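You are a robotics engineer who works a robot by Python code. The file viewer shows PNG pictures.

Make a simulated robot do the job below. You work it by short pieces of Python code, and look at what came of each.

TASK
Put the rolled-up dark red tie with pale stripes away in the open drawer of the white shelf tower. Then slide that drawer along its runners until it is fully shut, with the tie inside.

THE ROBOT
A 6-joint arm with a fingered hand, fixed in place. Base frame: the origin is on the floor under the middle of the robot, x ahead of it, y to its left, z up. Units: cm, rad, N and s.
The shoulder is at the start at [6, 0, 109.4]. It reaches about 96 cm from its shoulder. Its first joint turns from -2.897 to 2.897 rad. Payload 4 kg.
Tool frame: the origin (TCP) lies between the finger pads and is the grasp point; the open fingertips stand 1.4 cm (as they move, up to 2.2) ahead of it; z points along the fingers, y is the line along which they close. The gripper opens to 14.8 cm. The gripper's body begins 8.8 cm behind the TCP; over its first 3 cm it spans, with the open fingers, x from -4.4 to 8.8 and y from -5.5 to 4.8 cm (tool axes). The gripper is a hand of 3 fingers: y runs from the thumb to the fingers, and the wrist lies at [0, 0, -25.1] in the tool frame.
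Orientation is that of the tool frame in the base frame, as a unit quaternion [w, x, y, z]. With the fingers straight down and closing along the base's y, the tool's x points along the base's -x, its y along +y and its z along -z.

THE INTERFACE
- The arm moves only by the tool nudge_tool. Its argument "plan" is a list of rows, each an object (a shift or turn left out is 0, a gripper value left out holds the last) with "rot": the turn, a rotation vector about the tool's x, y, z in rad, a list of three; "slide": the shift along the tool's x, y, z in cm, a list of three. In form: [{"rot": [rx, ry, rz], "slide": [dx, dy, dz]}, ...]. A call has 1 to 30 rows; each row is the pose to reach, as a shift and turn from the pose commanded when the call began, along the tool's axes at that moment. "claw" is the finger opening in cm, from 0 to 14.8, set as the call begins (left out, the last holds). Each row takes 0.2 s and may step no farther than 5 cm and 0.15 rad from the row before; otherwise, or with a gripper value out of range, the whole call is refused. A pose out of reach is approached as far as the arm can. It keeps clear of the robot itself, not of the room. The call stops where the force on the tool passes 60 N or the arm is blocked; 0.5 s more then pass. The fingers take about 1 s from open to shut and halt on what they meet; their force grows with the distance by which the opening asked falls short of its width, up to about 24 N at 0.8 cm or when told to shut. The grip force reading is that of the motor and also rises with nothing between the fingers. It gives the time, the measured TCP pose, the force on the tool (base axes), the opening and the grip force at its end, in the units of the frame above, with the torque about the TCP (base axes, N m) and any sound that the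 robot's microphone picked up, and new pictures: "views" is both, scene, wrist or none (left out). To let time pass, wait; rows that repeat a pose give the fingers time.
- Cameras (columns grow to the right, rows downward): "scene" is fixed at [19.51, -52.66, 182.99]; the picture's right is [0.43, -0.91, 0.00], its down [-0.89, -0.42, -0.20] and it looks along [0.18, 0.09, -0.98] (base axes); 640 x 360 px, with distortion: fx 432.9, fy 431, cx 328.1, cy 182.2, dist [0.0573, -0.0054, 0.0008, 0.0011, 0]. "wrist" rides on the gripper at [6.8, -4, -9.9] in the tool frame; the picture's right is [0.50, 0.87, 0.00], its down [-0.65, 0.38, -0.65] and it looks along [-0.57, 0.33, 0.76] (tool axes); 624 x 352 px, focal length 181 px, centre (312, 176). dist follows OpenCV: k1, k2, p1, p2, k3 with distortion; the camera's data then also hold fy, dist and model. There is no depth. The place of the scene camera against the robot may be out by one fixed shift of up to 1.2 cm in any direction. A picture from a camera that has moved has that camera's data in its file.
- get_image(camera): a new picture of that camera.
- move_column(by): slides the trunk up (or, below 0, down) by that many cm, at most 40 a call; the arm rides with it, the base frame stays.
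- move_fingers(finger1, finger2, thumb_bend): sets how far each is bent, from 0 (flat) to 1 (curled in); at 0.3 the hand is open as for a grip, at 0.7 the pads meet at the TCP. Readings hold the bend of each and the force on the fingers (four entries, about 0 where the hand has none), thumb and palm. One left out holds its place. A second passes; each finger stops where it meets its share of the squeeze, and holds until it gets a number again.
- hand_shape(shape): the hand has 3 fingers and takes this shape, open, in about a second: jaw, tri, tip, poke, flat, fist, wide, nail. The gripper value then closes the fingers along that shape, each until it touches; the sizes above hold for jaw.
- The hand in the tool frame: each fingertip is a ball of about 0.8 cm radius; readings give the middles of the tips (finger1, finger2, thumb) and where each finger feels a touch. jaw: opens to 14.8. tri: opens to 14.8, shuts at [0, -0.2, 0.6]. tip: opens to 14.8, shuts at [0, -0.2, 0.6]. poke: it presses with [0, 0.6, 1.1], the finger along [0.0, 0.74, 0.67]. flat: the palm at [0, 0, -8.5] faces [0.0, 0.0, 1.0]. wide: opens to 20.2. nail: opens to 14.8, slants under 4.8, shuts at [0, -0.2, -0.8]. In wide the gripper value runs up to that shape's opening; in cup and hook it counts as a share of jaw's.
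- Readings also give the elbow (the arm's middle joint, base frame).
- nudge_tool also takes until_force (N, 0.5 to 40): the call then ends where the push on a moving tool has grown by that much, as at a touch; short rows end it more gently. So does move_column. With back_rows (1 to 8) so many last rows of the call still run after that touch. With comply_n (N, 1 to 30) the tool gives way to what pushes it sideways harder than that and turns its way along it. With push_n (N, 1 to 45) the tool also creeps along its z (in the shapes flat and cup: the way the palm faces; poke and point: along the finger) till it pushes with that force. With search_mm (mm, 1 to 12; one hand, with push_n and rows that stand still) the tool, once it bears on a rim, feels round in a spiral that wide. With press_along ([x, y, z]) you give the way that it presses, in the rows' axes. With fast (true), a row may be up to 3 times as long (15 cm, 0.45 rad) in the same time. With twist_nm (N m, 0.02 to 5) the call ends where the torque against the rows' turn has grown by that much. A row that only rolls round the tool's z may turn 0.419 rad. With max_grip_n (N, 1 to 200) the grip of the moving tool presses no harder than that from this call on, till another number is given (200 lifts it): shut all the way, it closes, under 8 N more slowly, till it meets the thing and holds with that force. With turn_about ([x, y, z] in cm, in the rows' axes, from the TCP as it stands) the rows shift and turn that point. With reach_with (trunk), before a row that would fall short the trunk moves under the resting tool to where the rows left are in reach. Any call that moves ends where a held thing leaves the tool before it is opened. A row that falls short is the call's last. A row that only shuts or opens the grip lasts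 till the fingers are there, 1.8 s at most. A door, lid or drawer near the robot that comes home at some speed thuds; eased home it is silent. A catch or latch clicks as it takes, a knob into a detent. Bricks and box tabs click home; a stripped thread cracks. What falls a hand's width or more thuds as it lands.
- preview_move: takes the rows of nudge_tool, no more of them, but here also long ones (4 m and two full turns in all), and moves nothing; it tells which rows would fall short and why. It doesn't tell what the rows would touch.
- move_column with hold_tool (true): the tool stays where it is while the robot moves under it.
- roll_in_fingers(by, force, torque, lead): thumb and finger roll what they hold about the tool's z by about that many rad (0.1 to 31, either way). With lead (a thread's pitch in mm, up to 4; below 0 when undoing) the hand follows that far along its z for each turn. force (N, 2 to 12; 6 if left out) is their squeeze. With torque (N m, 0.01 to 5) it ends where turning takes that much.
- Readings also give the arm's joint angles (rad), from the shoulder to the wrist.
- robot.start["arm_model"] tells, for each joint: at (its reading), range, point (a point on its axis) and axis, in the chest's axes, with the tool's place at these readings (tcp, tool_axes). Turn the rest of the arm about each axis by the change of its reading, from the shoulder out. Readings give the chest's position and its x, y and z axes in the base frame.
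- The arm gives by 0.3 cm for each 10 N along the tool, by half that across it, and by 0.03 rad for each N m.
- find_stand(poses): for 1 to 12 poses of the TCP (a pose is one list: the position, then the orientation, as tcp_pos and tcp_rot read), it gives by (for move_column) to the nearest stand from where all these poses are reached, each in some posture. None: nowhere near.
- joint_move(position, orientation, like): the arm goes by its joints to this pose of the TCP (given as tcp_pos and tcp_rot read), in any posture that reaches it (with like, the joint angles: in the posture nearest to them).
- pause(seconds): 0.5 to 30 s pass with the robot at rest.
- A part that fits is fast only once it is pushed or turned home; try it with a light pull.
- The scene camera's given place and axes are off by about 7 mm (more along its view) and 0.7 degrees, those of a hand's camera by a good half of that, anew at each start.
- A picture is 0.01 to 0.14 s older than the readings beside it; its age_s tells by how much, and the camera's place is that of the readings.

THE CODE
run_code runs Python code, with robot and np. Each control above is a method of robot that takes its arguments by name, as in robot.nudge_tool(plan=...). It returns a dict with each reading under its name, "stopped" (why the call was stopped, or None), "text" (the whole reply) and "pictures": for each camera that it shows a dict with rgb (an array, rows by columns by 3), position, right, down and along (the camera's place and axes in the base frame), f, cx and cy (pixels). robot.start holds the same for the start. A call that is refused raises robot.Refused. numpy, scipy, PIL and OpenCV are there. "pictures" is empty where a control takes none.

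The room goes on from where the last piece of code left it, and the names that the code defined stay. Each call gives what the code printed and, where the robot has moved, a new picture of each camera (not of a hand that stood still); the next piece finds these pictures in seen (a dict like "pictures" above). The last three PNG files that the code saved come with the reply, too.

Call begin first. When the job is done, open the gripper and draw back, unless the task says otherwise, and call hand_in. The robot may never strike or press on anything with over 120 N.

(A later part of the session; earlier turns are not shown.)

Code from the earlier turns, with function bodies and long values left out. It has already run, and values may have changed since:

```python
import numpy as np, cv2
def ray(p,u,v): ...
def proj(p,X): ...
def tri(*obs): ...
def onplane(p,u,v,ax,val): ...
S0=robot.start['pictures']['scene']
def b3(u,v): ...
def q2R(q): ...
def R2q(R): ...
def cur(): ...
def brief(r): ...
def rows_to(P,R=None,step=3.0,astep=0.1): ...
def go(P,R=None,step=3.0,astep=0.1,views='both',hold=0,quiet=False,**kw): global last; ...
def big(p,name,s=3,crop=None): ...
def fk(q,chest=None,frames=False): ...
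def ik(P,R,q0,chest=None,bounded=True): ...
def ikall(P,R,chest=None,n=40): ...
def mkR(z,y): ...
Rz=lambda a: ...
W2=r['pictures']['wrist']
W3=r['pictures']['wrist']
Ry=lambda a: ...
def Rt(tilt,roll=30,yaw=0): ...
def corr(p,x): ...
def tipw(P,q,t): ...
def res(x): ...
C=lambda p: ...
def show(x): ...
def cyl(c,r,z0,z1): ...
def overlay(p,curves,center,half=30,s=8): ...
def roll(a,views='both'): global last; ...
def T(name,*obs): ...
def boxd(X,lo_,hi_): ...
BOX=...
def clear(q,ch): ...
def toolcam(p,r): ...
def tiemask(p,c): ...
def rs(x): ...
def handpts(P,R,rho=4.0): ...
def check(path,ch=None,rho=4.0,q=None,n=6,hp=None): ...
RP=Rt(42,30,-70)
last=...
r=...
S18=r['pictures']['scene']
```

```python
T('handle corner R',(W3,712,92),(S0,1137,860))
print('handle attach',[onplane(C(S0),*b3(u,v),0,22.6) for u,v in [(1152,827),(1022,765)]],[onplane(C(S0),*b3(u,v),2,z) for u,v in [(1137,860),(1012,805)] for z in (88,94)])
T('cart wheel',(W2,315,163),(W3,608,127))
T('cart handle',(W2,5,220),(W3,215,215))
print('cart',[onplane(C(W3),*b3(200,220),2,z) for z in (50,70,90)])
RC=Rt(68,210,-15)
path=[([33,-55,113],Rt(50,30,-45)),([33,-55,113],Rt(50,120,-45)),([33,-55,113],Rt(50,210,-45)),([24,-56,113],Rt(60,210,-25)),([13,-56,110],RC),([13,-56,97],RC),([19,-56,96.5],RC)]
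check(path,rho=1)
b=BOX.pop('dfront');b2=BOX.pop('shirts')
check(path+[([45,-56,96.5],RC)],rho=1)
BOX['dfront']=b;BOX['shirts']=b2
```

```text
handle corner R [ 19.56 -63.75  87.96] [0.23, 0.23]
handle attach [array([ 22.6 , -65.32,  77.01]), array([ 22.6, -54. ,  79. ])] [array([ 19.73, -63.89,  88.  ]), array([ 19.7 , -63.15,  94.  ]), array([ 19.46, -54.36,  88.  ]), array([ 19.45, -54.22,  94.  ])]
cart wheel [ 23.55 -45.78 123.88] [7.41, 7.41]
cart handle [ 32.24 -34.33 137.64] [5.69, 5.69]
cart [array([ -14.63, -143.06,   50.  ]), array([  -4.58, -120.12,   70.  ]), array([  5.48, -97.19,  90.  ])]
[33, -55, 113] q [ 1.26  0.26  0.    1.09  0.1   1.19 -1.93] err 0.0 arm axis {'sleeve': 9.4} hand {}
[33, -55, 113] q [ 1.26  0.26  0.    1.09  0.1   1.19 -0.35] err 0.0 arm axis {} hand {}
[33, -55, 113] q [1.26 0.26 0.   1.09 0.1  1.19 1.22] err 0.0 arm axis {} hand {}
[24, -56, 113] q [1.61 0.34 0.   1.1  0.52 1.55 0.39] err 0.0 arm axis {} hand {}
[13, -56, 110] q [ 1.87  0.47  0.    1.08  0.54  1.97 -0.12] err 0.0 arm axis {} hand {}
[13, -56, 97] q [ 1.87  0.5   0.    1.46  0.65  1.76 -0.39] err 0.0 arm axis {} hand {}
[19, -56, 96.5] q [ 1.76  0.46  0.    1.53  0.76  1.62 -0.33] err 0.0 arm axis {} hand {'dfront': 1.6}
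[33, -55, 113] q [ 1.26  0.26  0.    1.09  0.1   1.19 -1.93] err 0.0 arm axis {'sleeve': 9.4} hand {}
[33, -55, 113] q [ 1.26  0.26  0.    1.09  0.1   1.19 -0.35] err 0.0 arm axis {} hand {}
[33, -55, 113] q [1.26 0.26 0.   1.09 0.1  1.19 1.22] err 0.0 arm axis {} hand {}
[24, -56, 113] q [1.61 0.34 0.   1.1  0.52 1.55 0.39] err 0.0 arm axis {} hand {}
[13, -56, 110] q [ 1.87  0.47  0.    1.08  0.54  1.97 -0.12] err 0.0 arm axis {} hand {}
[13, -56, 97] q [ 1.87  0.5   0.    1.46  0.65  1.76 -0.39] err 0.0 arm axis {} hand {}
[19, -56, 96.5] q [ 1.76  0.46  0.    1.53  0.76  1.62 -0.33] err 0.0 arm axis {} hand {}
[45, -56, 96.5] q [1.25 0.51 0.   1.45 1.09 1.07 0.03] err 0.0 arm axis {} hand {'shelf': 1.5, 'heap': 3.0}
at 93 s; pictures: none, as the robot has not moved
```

```python
r=go([33,-55,113],Rt(50,30,-45),claw=0,max_grip_n=15,views='none',step=2)
r=roll(np.radians(90));W19=r['pictures']['wrist']
r=roll(np.radians(90),'none')
r=go([26,-52,113],Rt(55,210,-20),step=2,hold=2)
W20=r['pictures']['wrist'];S20=r['pictures']['scene'];big(W19,'w19.png',2);big(W20,'w20.png');big(S20,'s20.png')
print(r['fingertips'])
```

```text
{'stopped': None, 'clock': 94.3, 'tcp_pos': [33.01, -54.92, 112.95], 'tcp_rot': [0.419, 0.549, 0.721, -0.057], 'force': [0.4, -0.4, -0.6], 'torque': [0.01, 0.02, -0.02], 'gripper_width': 5.12, 'grip_force': 0.0, 'finger forces': [0.0, 0.1, 0.0, 0.0, 0.0, 0.0], 'joint angles': [1.253, 0.264, 0.0, 1.089, 0.091, 1.187, -1.923], 'elbow': [10.22, -13.34, 118.56], 'trunk travel left (down, up)': [-25.0, 34.0]}
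{'stopped': None, 'clock': 96.5, 'tcp_pos': [32.99, -55.01, 112.9], 'tcp_rot': [0.336, 0.899, 0.12, 0.255], 'force': [0.8, 0.4, 0.5], 'torque': [0.0, 0.01, 0.03], 'gripper_width': 0.02, 'grip_force': 15.3, 'finger forces': [0.1, 0.1, 0.0, 0.0, 0.1, 0.1], 'joint angles': [1.255, 0.262, 0.0, 1.098, 0.096, 1.183, -0.356], 'elbow': [10.1, -13.13, 118.94], 'trunk travel left (down, up)': [-25.0, 34.0]}
{'stopped': None, 'clock': 98.2, 'tcp_pos': [32.96, -55.07, 112.88], 'tcp_rot': [0.057, 0.721, -0.551, 0.417], 'force': [-0.3, 0.1, 0.2], 'torque': [0.01, 0.02, 0.01], 'gripper_width': 0.02, 'grip_force': 15.0, 'finger forces': [0.0, 0.0, 0.0, 0.1, 0.0, 0.1], 'joint angles': [1.255, 0.264, 0.0, 1.093, 0.091, 1.189, 1.216], 'elbow': [10.3, -12.91, 118.75], 'trunk travel left (down, up)': [-25.0, 34.0]}
{'stopped': None, 'clock': 99.8, 'tcp_pos': [26.11, -51.83, 112.99], 'tcp_rot': [-0.039, 0.803, -0.373, 0.463], 'force': [-0.9, 0.2, 1.0], 'torque': [-0.01, -0.04, 0.0], 'gripper_width': 0.02, 'grip_force': 15.0, 'finger forces': [0.0, 0.0, 0.0, 0.0, 0.0, 0.0], 'joint angles': [1.553, 0.288, 0.0, 1.112, 0.405, 1.642, 0.382], 'elbow': [6.34, -14.91, 118.38], 'trunk travel left (down, up)': [-25.0, 34.0]}
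[[0.49, 0.42, 0.63], [-0.65, 0.36, 0.49], [0.0, -0.47, 0.56]]
at 100 s; pictures: scene, wrist, w19.png, w20.png, s20.png
```

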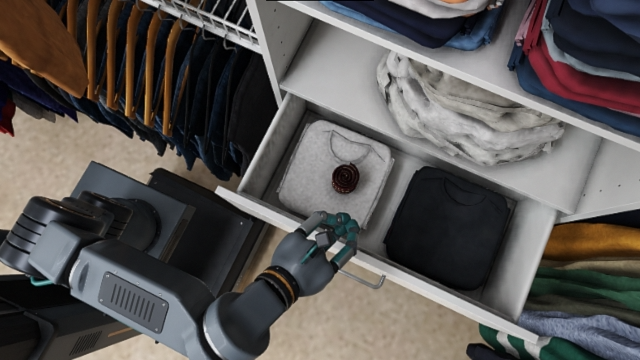

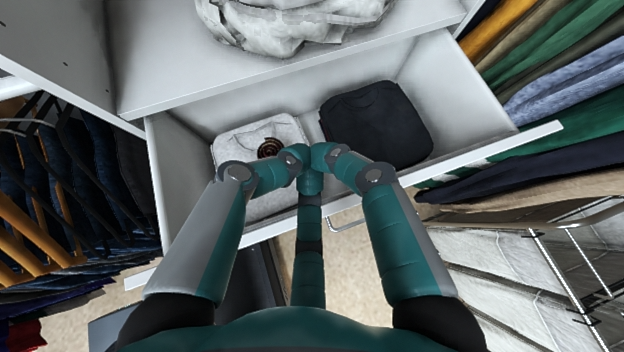

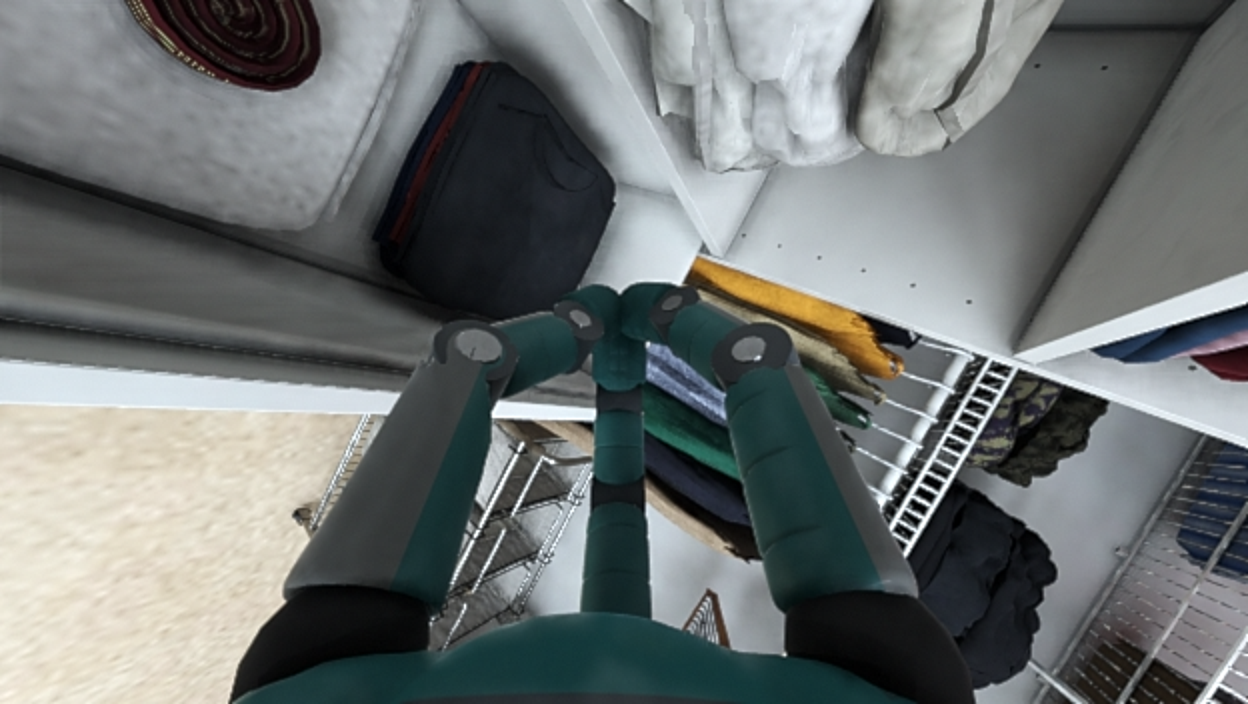

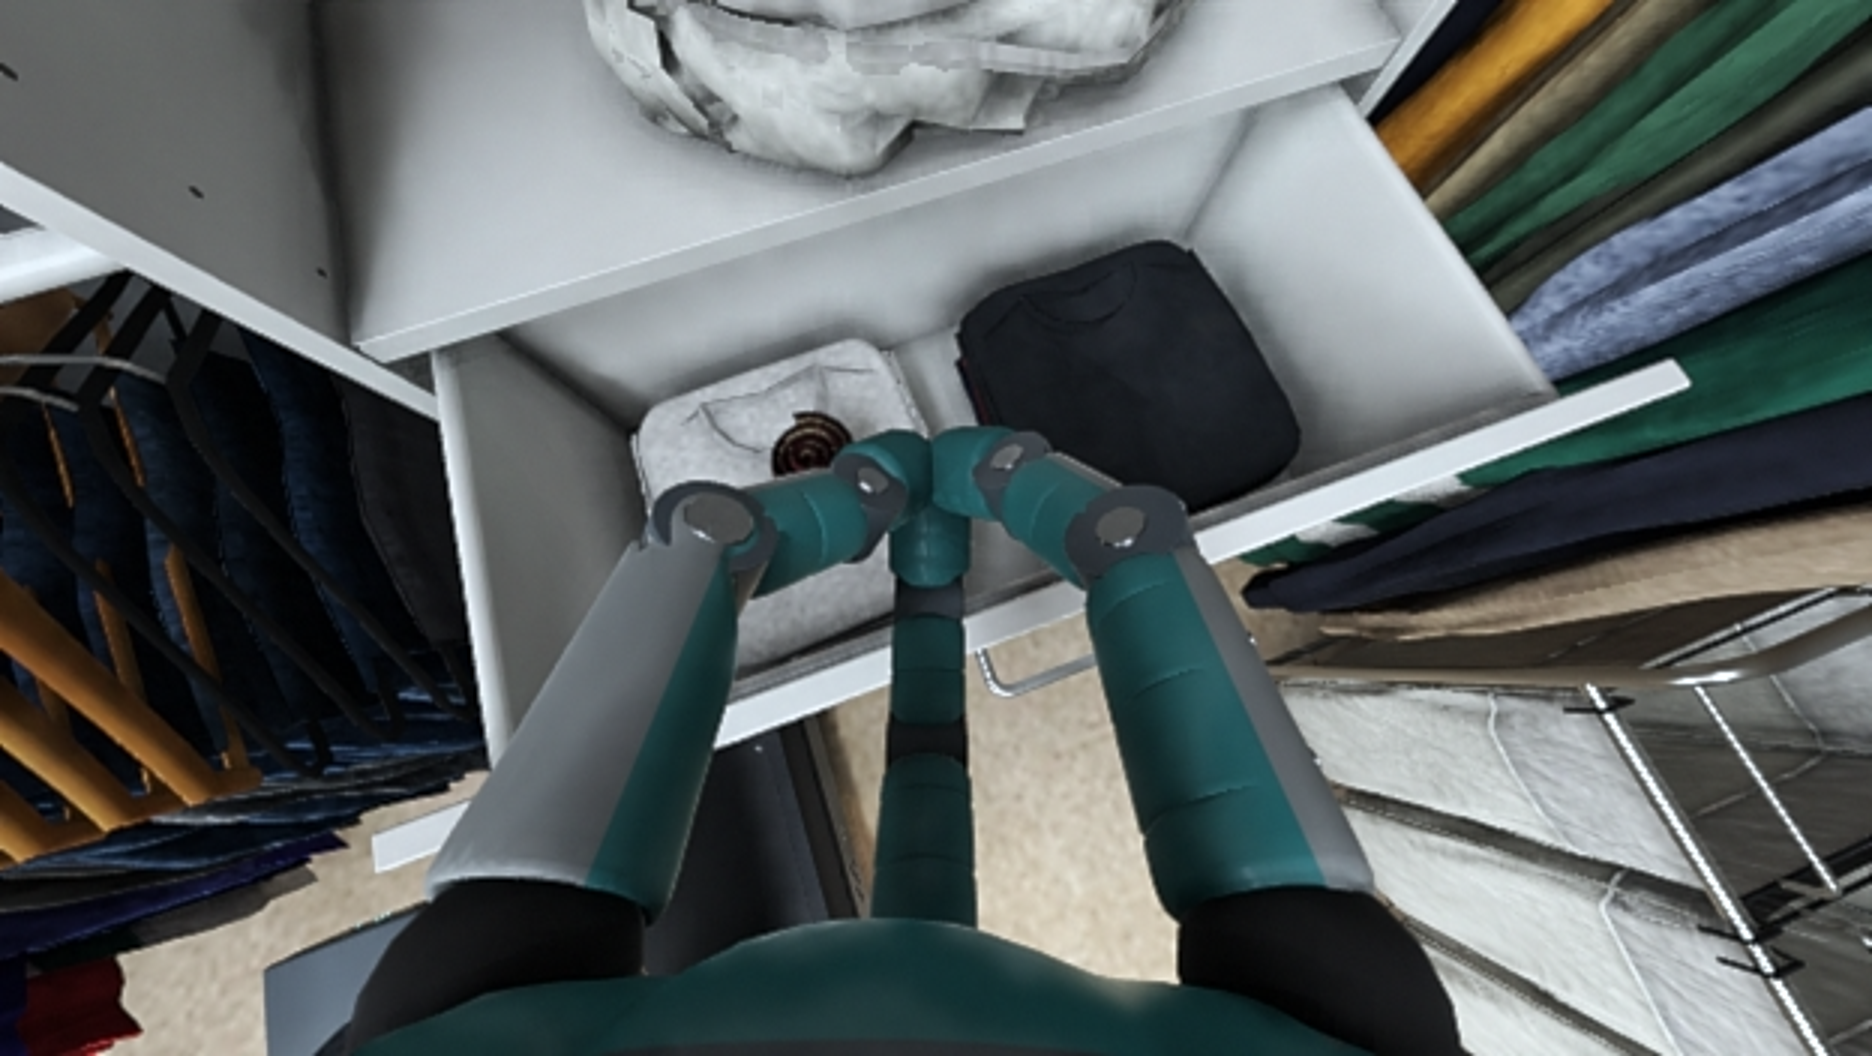

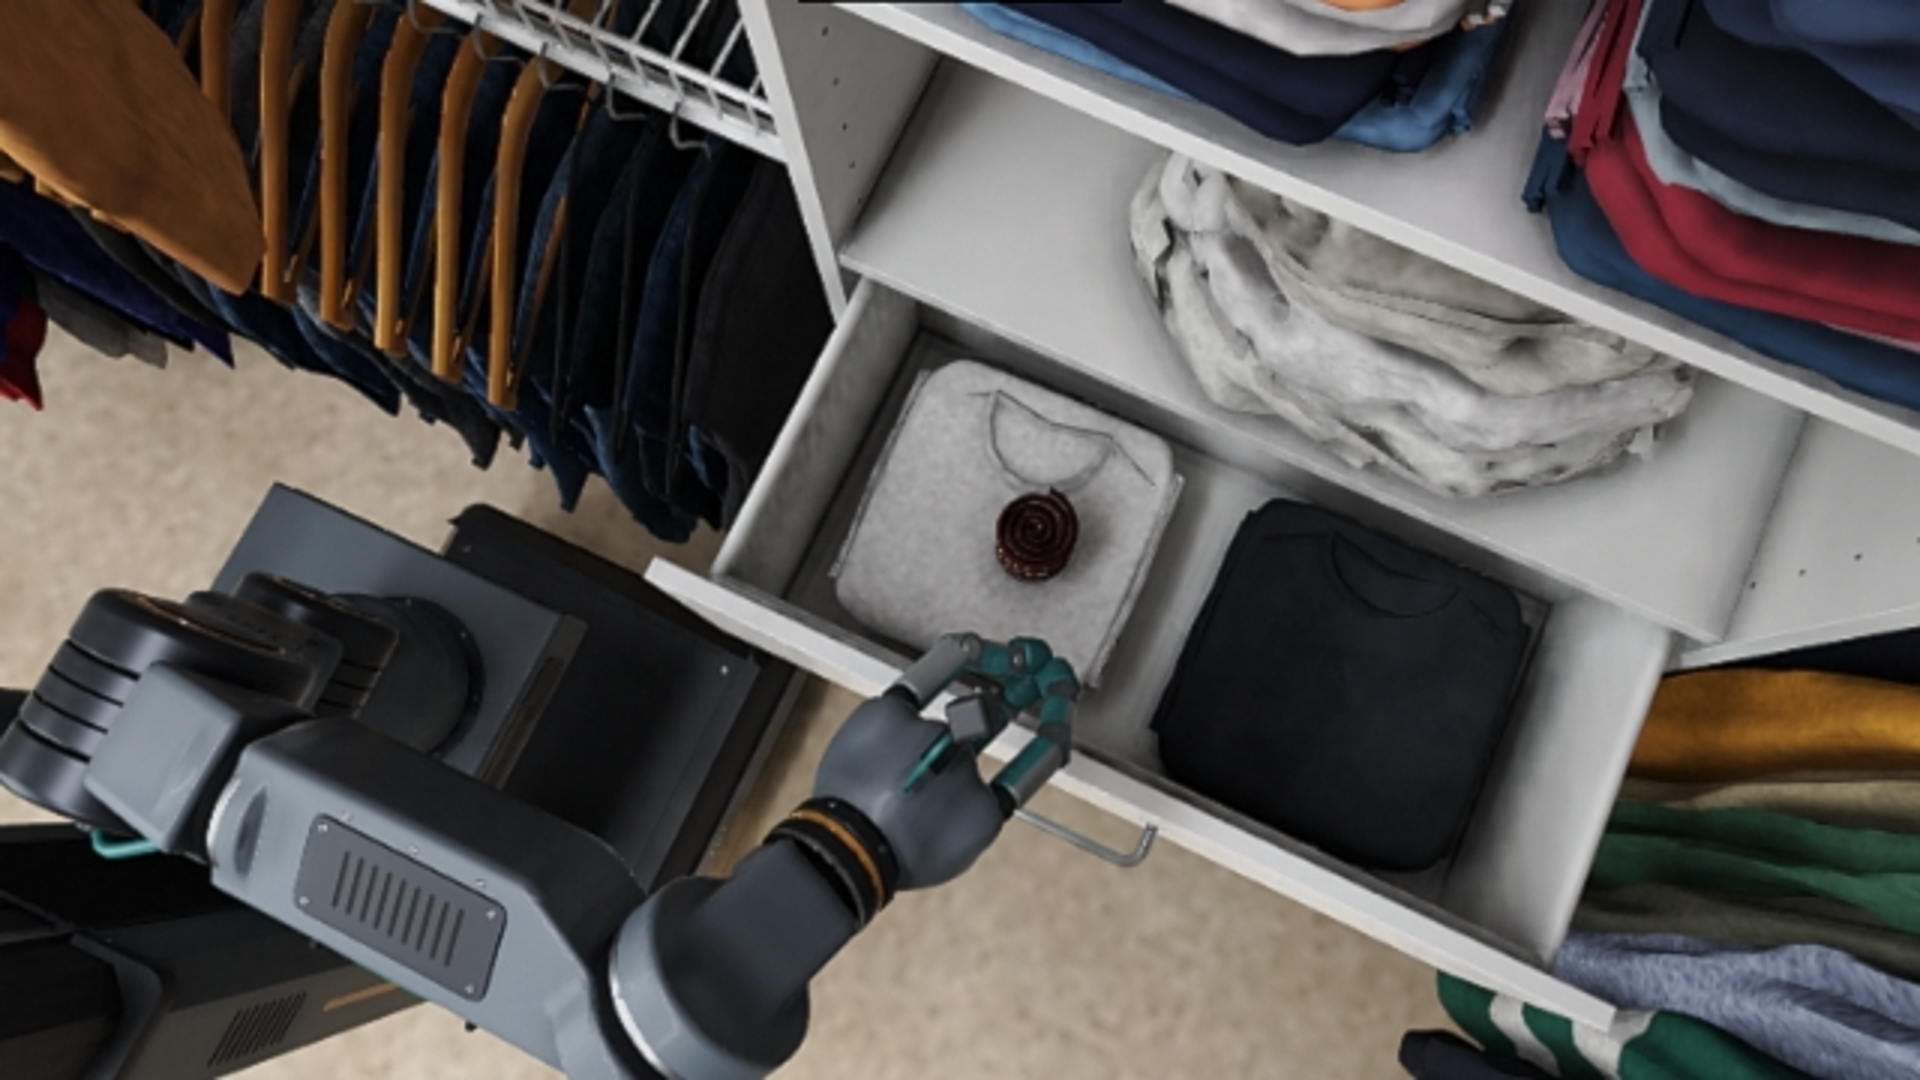

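```python
T('tie top now',(W20,808,448),(S20,1036,527))
RC=Rt(72,210,-10)
r=go([15,-57,110],RC,step=2,views='none')
if not r['stopped']: r=go([16,-57,96],RC,step=1.2,hold=2,until_force=6)
W21=r['pictures']['wrist'];S21=r['pictures']['scene'];big(W21,'w21.png')
```

```text
tie top now [ 37.46 -47.84  93.63] [0.02, 0.02]
{'stopped': None, 'clock': 102.3, 'tcp_pos': [14.89, -57.22, 109.78], 'tcp_rot': [-0.104, 0.759, -0.28, 0.578], 'force': [-0.1, -0.3, -0.2], 'torque': [0.01, 0.0, 0.0], 'gripper_width': 0.02, 'grip_force': 14.9, 'finger forces': [0.0, 0.0, 0.0, 0.0, 0.0, 0.1], 'joint angles': [1.84, 0.552, 0.0, 0.997, 0.569, 2.047, -0.166], 'elbow': [-0.41, -22.8, 113.22], 'trunk travel left (down, up)': [-25.0, 34.0]}
{'stopped': None, 'clock': 108.4, 'tcp_pos': [16.11, -56.82, 96.16], 'tcp_rot': [-0.102, 0.761, -0.276, 0.579], 'force': [0.5, 0.0, -0.6], 'torque': [0.02, 0.0, -0.02], 'gripper_width': 0.02, 'grip_force': 14.5, 'finger forces': [0.0, 0.0, 0.0, 0.0, 0.1, 0.1], 'joint angles': [1.817, 0.565, 0.0, 1.415, 0.677, 1.829, -0.468], 'elbow': [0.07, -23.44, 113.14], 'trunk travel left (down, up)': [-25.0, 34.0]}
at 108 s; pictures: scene, wrist, w21.png
```

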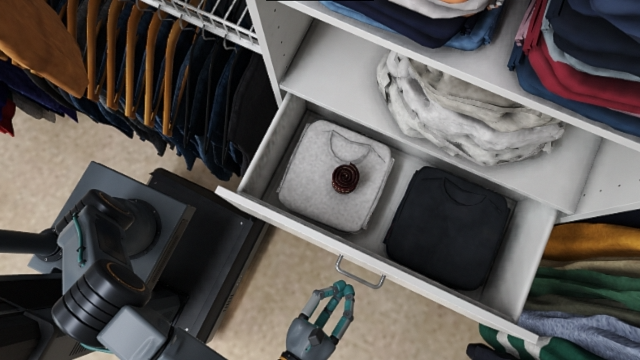

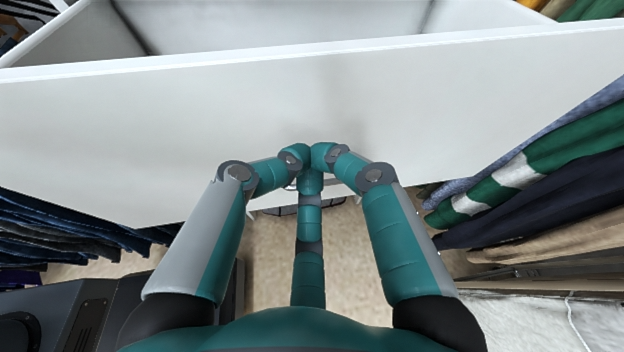

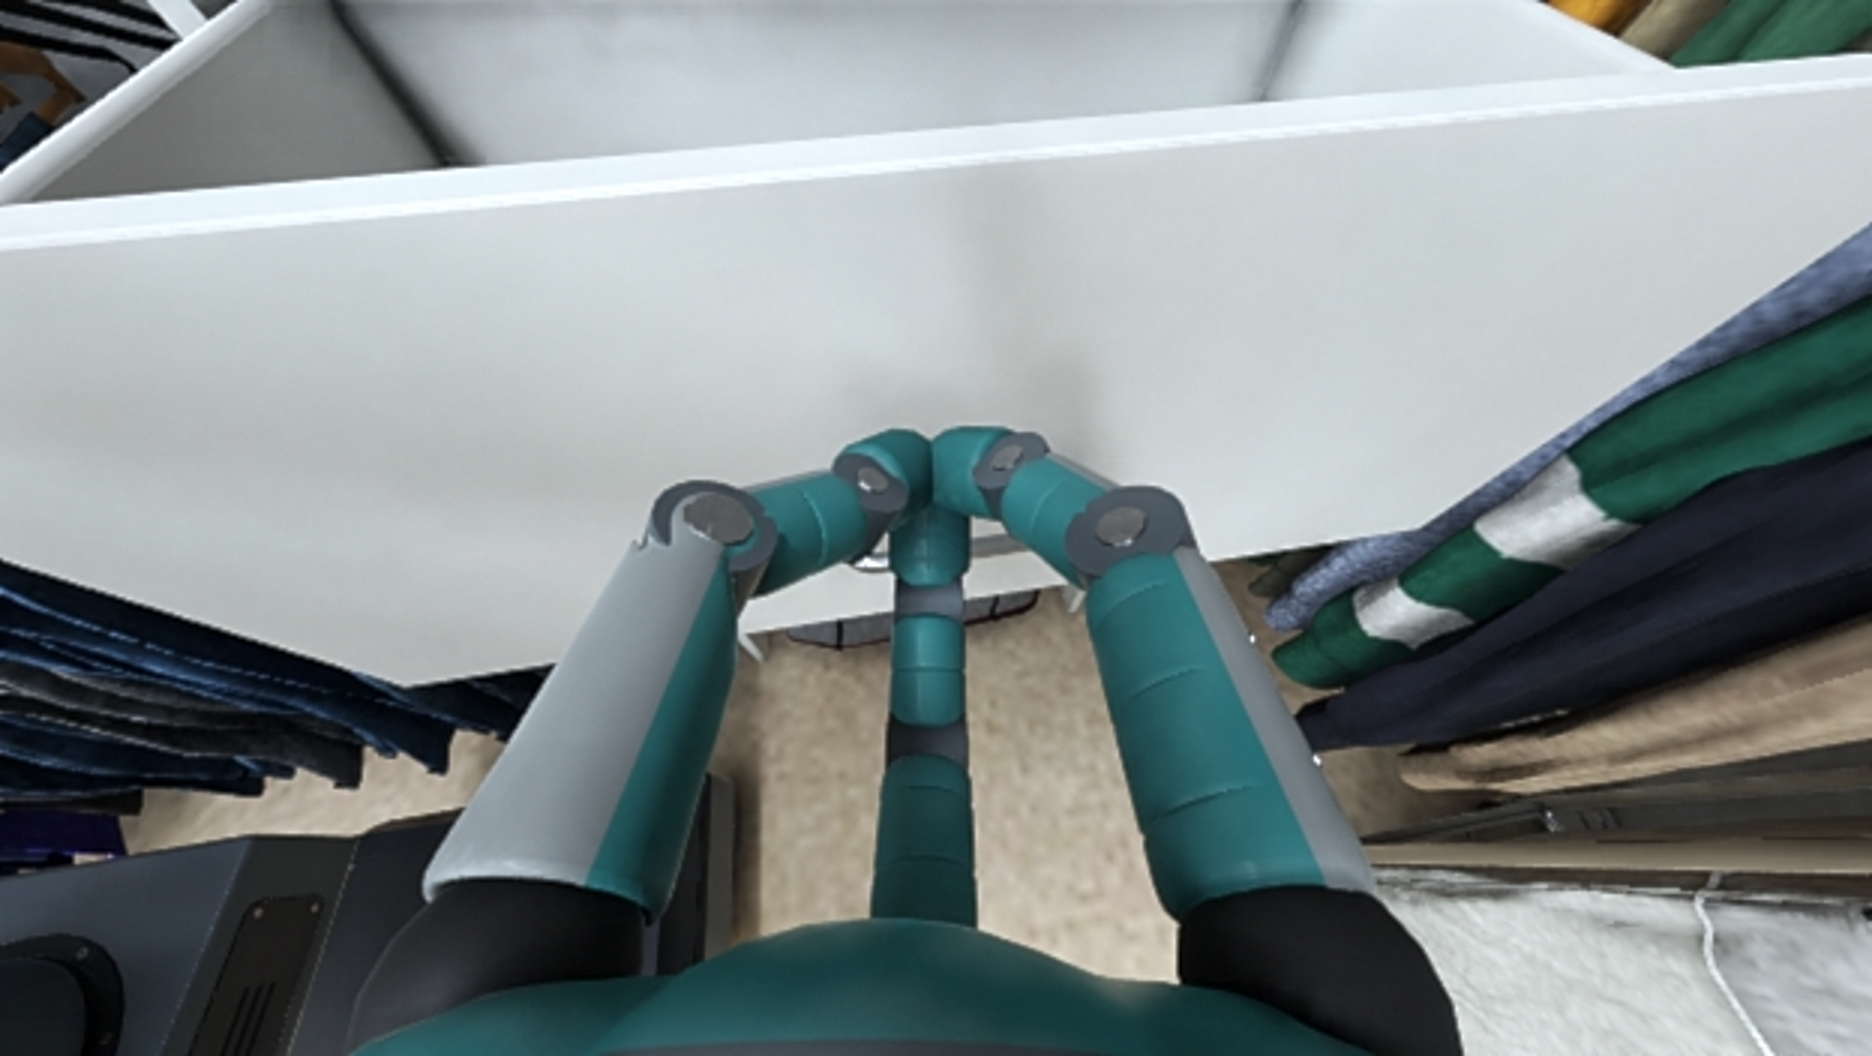

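```python
r=go([27,-57,96],RC,step=0.4,until_force=20)
print(r['text'])
```

```text
{'stopped': None, 'clock': 114.5, 'tcp_pos': [26.81, -57.02, 96.06], 'tcp_rot': [-0.103, 0.761, -0.274, 0.579], 'force': [-2.7, 0.9, -0.7], 'torque': [0.0, -0.03, 0.01], 'gripper_width': 0.02, 'grip_force': 15.0, 'finger forces': [0.0, 0.0, 0.1, 0.1, 0.0, 0.1], 'joint angles': [1.62, 0.531, 0.0, 1.482, 0.862, 1.587, -0.34], 'elbow': [4.93, -22.94, 113.59], 'trunk travel left (down, up)': [-25.0, 34.0]}
clock: 114.5
tcp_pos: [26.81, -57.02, 96.06]
tcp_rot: [-0.103, 0.761, -0.274, 0.579]
force: [-2.7, 0.9, -0.7]
torque: [0.0, -0.03, 0.01]
gripper_width: 0.02
grip_force: 15.0
shape: jaw
bend: [0.7, 0.7, 0.7]
finger forces: [0.0, 0.0, 0.1, 0.1, 0.0, 0.1]
fingertips: [[0.58, 0.4, 0.74], [-0.65, 0.36, 0.49], [0.0, -0.47, 0.56]]
joint angles: [1.62, 0.531, 0.0, 1.482, 0.862, 1.587, -0.34]
elbow: [4.93, -22.94, 113.59]
joints allow a turn about the tool's z of: [3.316, -2.618]
trunk travel left (down, up): [-25.0, 34.0]
chest position: [-0.04, -0.04, 81.86]
chest axes: [[1.0, 0.0, 0.0008], [0.0, 1.0, 0.0006], [-0.0008, -0.0006, 1.0]]
at 115 s; pictures: scene, wrist
```

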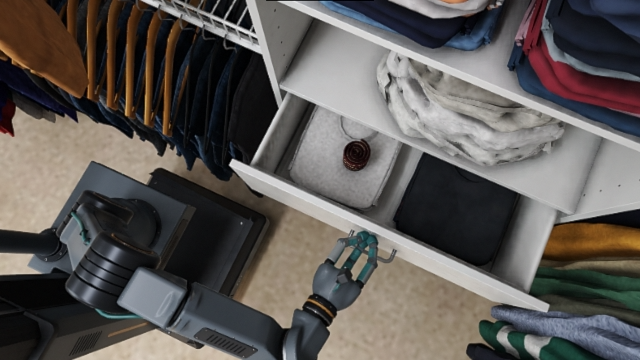

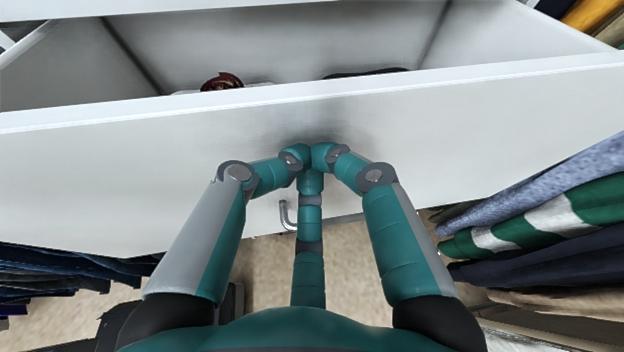

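```python
r=go([38,-57,96],RC,step=0.4,until_force=15)
print(r['text']);big(r['pictures']['scene'],'s22.png')
```

```text
{'stopped': None, 'clock': 120.6, 'tcp_pos': [38.01, -57.12, 95.91], 'tcp_rot': [-0.101, 0.759, -0.279, 0.579], 'force': [-2.4, -0.1, 0.1], 'torque': [-0.02, 0.0, -0.03], 'gripper_width': 0.02, 'grip_force': 14.8, 'finger forces': [0.0, 0.0, 0.0, 0.0, 0.0, 0.1], 'joint angles': [1.408, 0.545, 0.0, 1.464, 1.033, 1.339, -0.201], 'elbow': [9.87, -23.32, 113.44], 'trunk travel left (down, up)': [-25.0, 34.0]}
clock: 120.6
tcp_pos: [38.01, -57.12, 95.91]
tcp_rot: [-0.101, 0.759, -0.279, 0.579]
force: [-2.4, -0.1, 0.1]
torque: [-0.02, 0.0, -0.03]
gripper_width: 0.02
grip_force: 14.8
shape: jaw
bend: [0.7, 0.7, 0.7]
finger forces: [0.0, 0.0, 0.0, 0.0, 0.0, 0.1]
fingertips: [[0.58, 0.4, 0.74], [-0.65, 0.36, 0.49], [0.0, -0.47, 0.56]]
joint angles: [1.408, 0.545, 0.0, 1.464, 1.033, 1.339, -0.201]
elbow: [9.87, -23.32, 113.44]
joints allow a turn about the tool's z of: [3.142, -2.793]
trunk travel left (down, up): [-25.0, 34.0]
chest position: [-0.02, -0.04, 81.86]
chest axes: [[1.0, 0.0, 0.0005], [0.0, 1.0, 0.0007], [-0.0005, -0.0007, 1.0]]
at 121 s; pictures: scene, wrist, s22.png
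```

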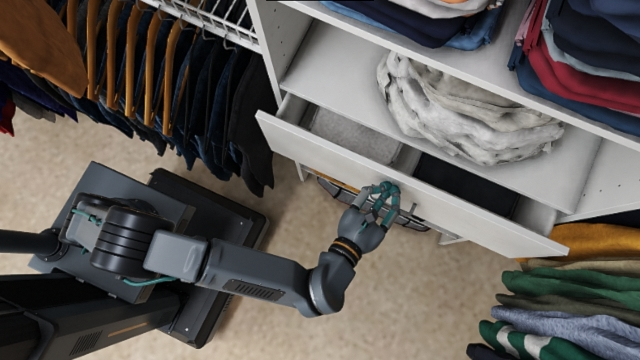

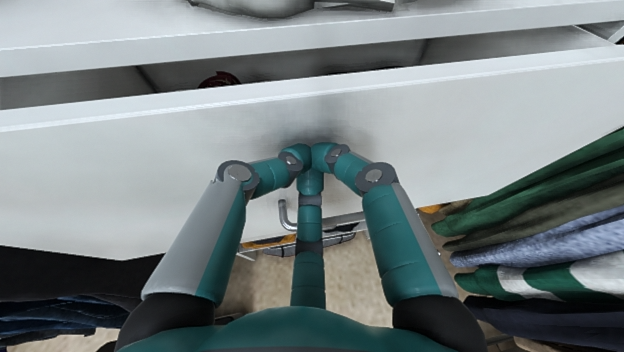

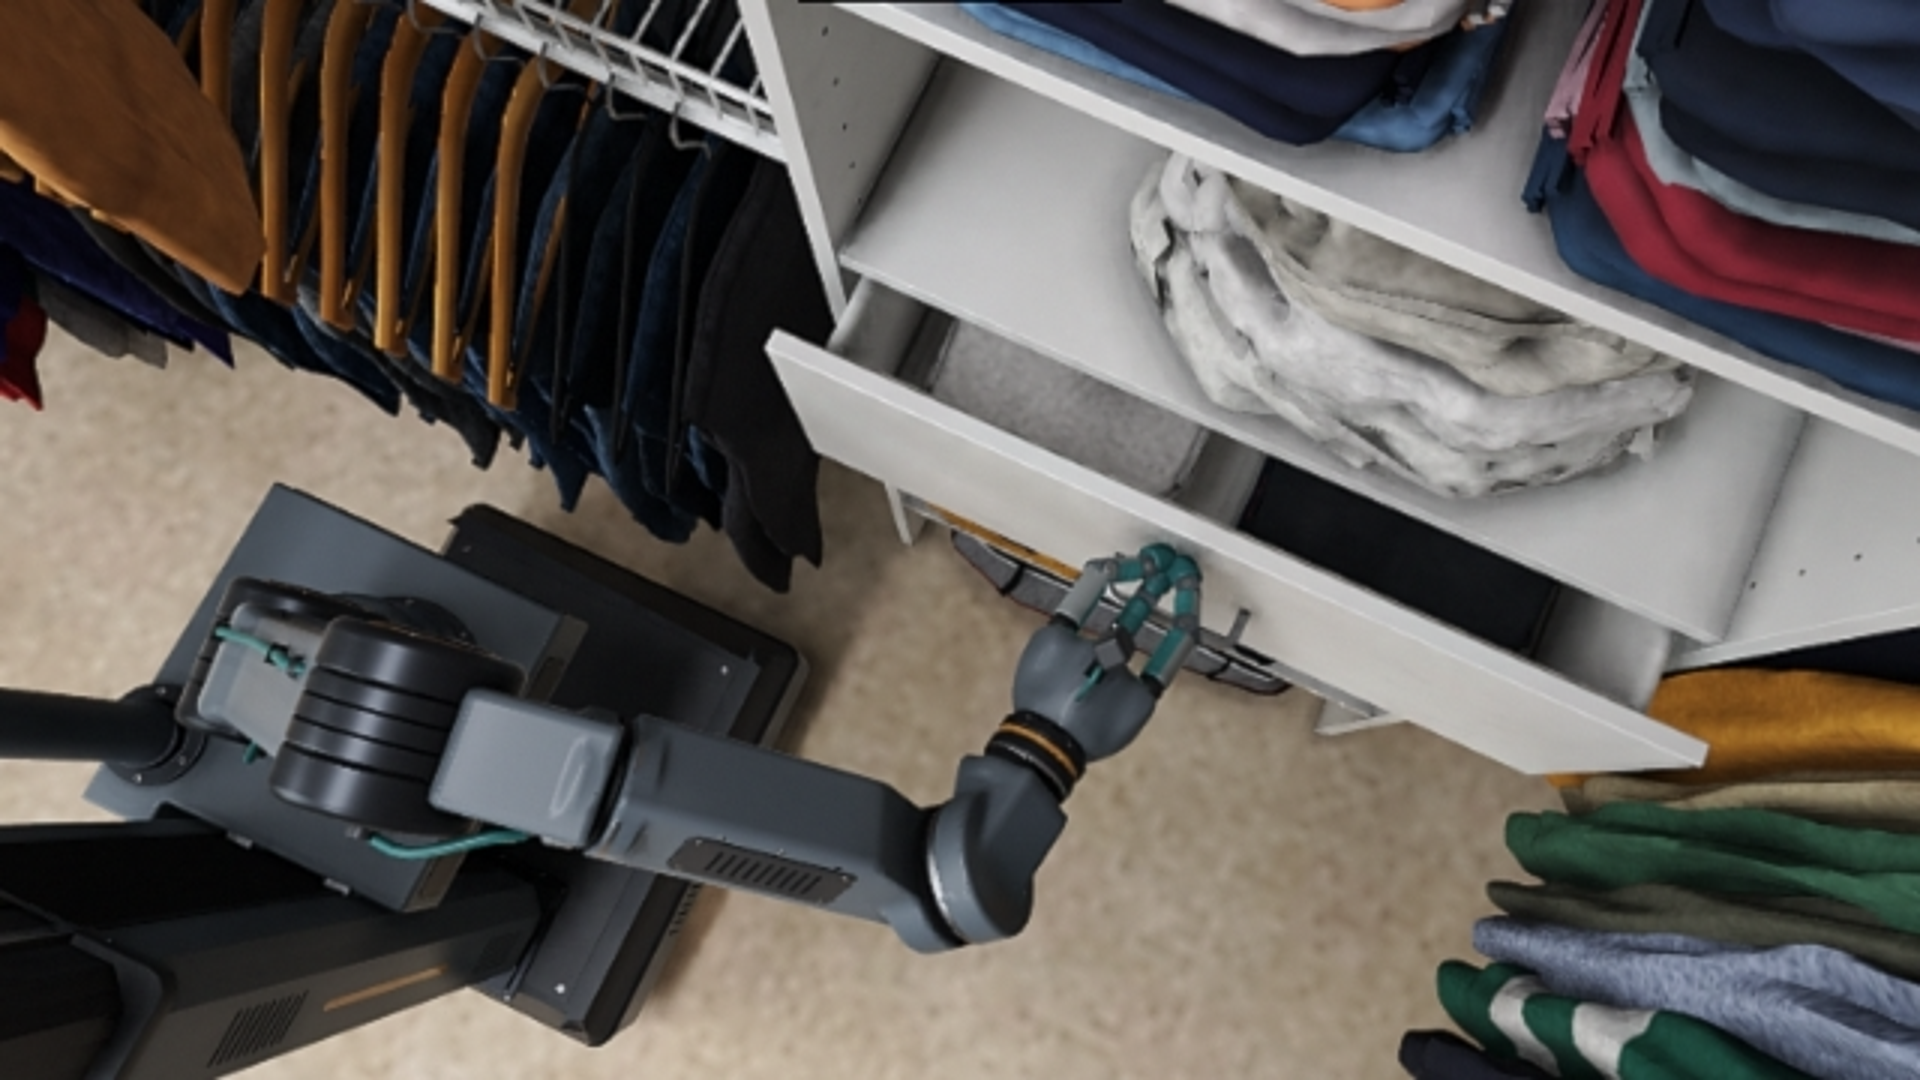

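```python
r=go([42.5,-57,96],RC,step=0.3,until_force=12,views='none')
if not r['stopped']:
    r=go([46,-57,96],RC,step=0.13,until_force=10)
print(r['text'])
last=robot.pause(seconds=0.6);print(last['mean force'],last['tcp_pos'],last['fingertips'])
S23=robot.get_image(camera='scene')['pictures']['scene'];big(S23,'s23.png')
```

```text
{'stopped': None, 'clock': 124.1, 'tcp_pos': [42.6, -57.05, 95.94], 'tcp_rot': [-0.102, 0.761, -0.277, 0.578], 'force': [-2.8, -0.3, -1.4], 'torque': [0.01, 0.02, 0.03], 'gripper_width': 0.02, 'grip_force': 15.2, 'finger forces': [0.1, 0.0, 0.0, 0.0, 0.0, 0.1], 'joint angles': [1.326, 0.571, 0.0, 1.412, 1.072, 1.262, -0.133], 'elbow': [11.99, -23.37, 113.01], 'trunk travel left (down, up)': [-25.0, 34.0]}
{'stopped': "stopped in row 17: the force on the tool changed by as much as was asked; the commanded pose now lies on the row's line, as far along as the tool got", 'clock': 128.0, 'tcp_pos': [43.97, -56.97, 96.07], 'tcp_rot': [-0.102, 0.76, -0.278, 0.579], 'force': [-3.5, -0.4, 1.3], 'torque': [-0.02, -0.06, -0.01], 'gripper_width': 0.02, 'grip_force': 14.7, 'finger forces': [0.0, 0.0, 0.0, 0.1, 0.0, 0.0], 'joint angles': [1.302, 0.574, 0.0, 1.4, 1.087, 1.236, -0.113], 'elbow': [12.33, -23.81, 112.8], 'trunk travel left (down, up)': [-25.0, 34.0]}
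clock: 128.0
tcp_pos: [43.97, -56.97, 96.07]
tcp_rot: [-0.102, 0.76, -0.278, 0.579]
force: [-3.5, -0.4, 1.3]
torque: [-0.02, -0.06, -0.01]
gripper_width: 0.02
grip_force: 14.7
shape: jaw
bend: [0.7, 0.7, 0.7]
finger forces: [0.0, 0.0, 0.0, 0.1, 0.0, 0.0]
fingertips: [[0.51, 0.56, 0.74], [-0.59, 0.38, 0.57], [0.03, -0.4, 0.52]]
joint angles: [1.302, 0.574, 0.0, 1.4, 1.087, 1.236, -0.113]
elbow: [12.33, -23.81, 112.8]
joints allow a turn about the tool's z of: [3.142, -2.793]
trunk travel left (down, up): [-25.0, 34.0]
chest position: [-0.01, -0.05, 81.86]
chest axes: [[1.0, 0.0003, 0.0006], [-0.0003, 1.0, 0.0007], [-0.0006, -0.0007, 1.0]]
stopped in row 17: the force on the tool changed by as much as was asked; the commanded pose now lies on the row's line, as far along as the tool got
[-3.75, -0.53, 0.99] [43.96, -56.96, 96.06] [[0.51, 0.56, 0.74], [-0.59, 0.38, 0.57], [0.03, -0.4, 0.52]]
at 129 s; pictures: scene, wrist, s23.png
```

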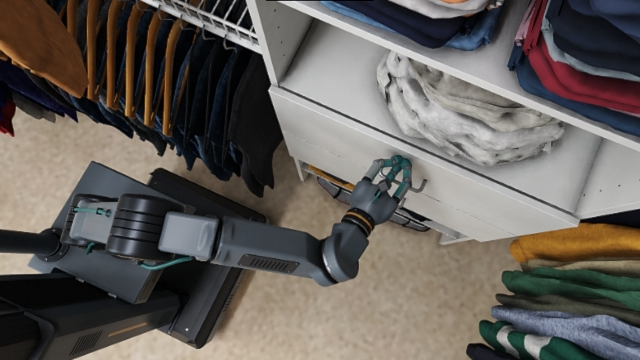

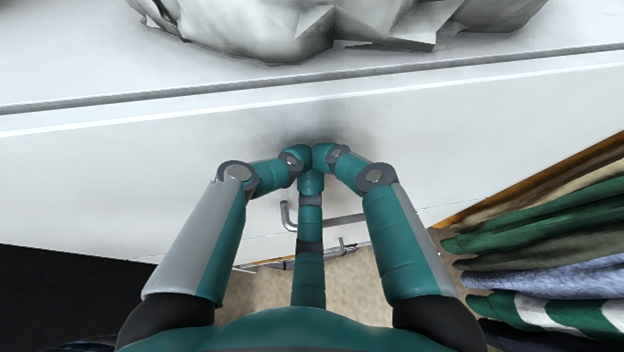

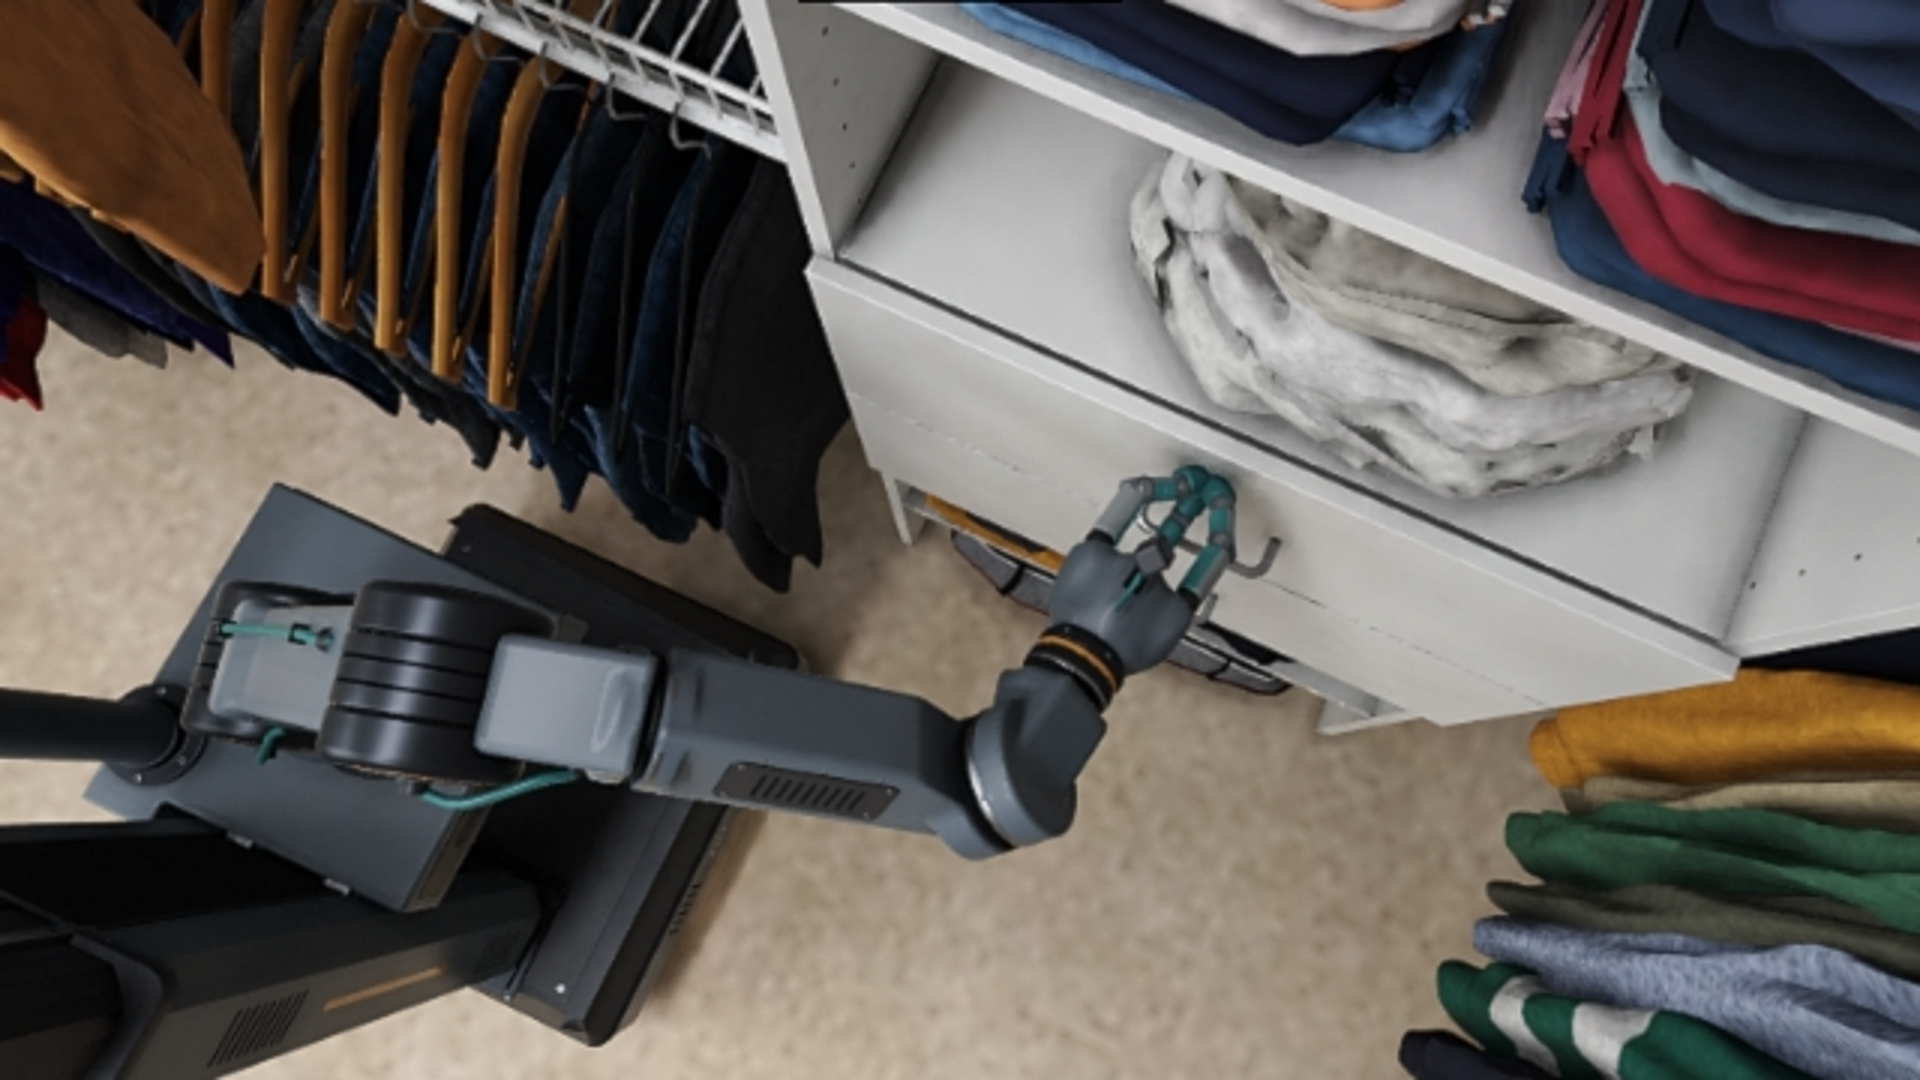

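```python
r=go([45.2,-57,96.05],RC,step=0.08,until_force=15,views='none')
print(r['stopped'],r.get('sound'))
r=go([41,-57,96.3],RC,step=0.5,views='none')
r=go([34,-50,104],Rt(62,210,-10),step=1.5,hold=2)
W24=r['pictures']['wrist'];S24=r['pictures']['scene'];big(S24,'s24.png');big(W24,'w24.png')
```

```text
{'stopped': "stopped in row 11: the force on the tool changed by as much as was asked; the commanded pose now lies on the row's line, as far along as the tool got", 'clock': 131.4, 'tcp_pos': [43.99, -56.96, 96.08], 'tcp_rot': [-0.102, 0.76, -0.277, 0.579], 'force': [-5.3, -1.7, 0.5], 'torque': [0.01, -0.06, -0.02], 'gripper_width': 0.02, 'grip_force': 14.9, 'finger forces': [0.1, 0.2, 0.1, 0.0, 0.0, 0.1], 'joint angles': [1.3, 0.574, 0.0, 1.401, 1.089, 1.232, -0.113], 'elbow': [12.35, -23.56, 112.85], 'trunk travel left (down, up)': [-25.0, 34.0]}
stopped in row 11: the force on the tool changed by as much as was asked; the commanded pose now lies on the row's line, as far along as the tool got None
{'stopped': None, 'clock': 133.2, 'tcp_pos': [41.0, -56.94, 96.3], 'tcp_rot': [-0.102, 0.76, -0.277, 0.579], 'force': [0.1, -0.5, 0.3], 'torque': [0.02, -0.04, -0.01], 'gripper_width': 0.02, 'grip_force': 14.8, 'finger forces': [0.0, 0.0, 0.0, 0.0, 0.0, 0.0], 'joint angles': [1.356, 0.557, 0.0, 1.426, 1.054, 1.295, -0.15], 'elbow': [10.96, -23.6, 113.22], 'trunk travel left (down, up)': [-25.0, 34.0]}
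{'stopped': None, 'clock': 135.6, 'tcp_pos': [34.13, -49.86, 103.81], 'tcp_rot': [-0.085, 0.805, -0.292, 0.509], 'force': [0.1, 0.0, 0.4], 'torque': [-0.01, -0.03, -0.01], 'gripper_width': 0.02, 'grip_force': 15.3, 'finger forces': [0.1, 0.0, 0.0, 0.0, 0.0, 0.1], 'joint angles': [1.433, 0.293, 0.0, 1.482, 0.719, 1.417, 0.072], 'elbow': [8.2, -14.78, 118.45], 'trunk travel left (down, up)': [-25.0, 34.0]}
at 136 s; pictures: scene, wrist, s24.png, w24.png
```

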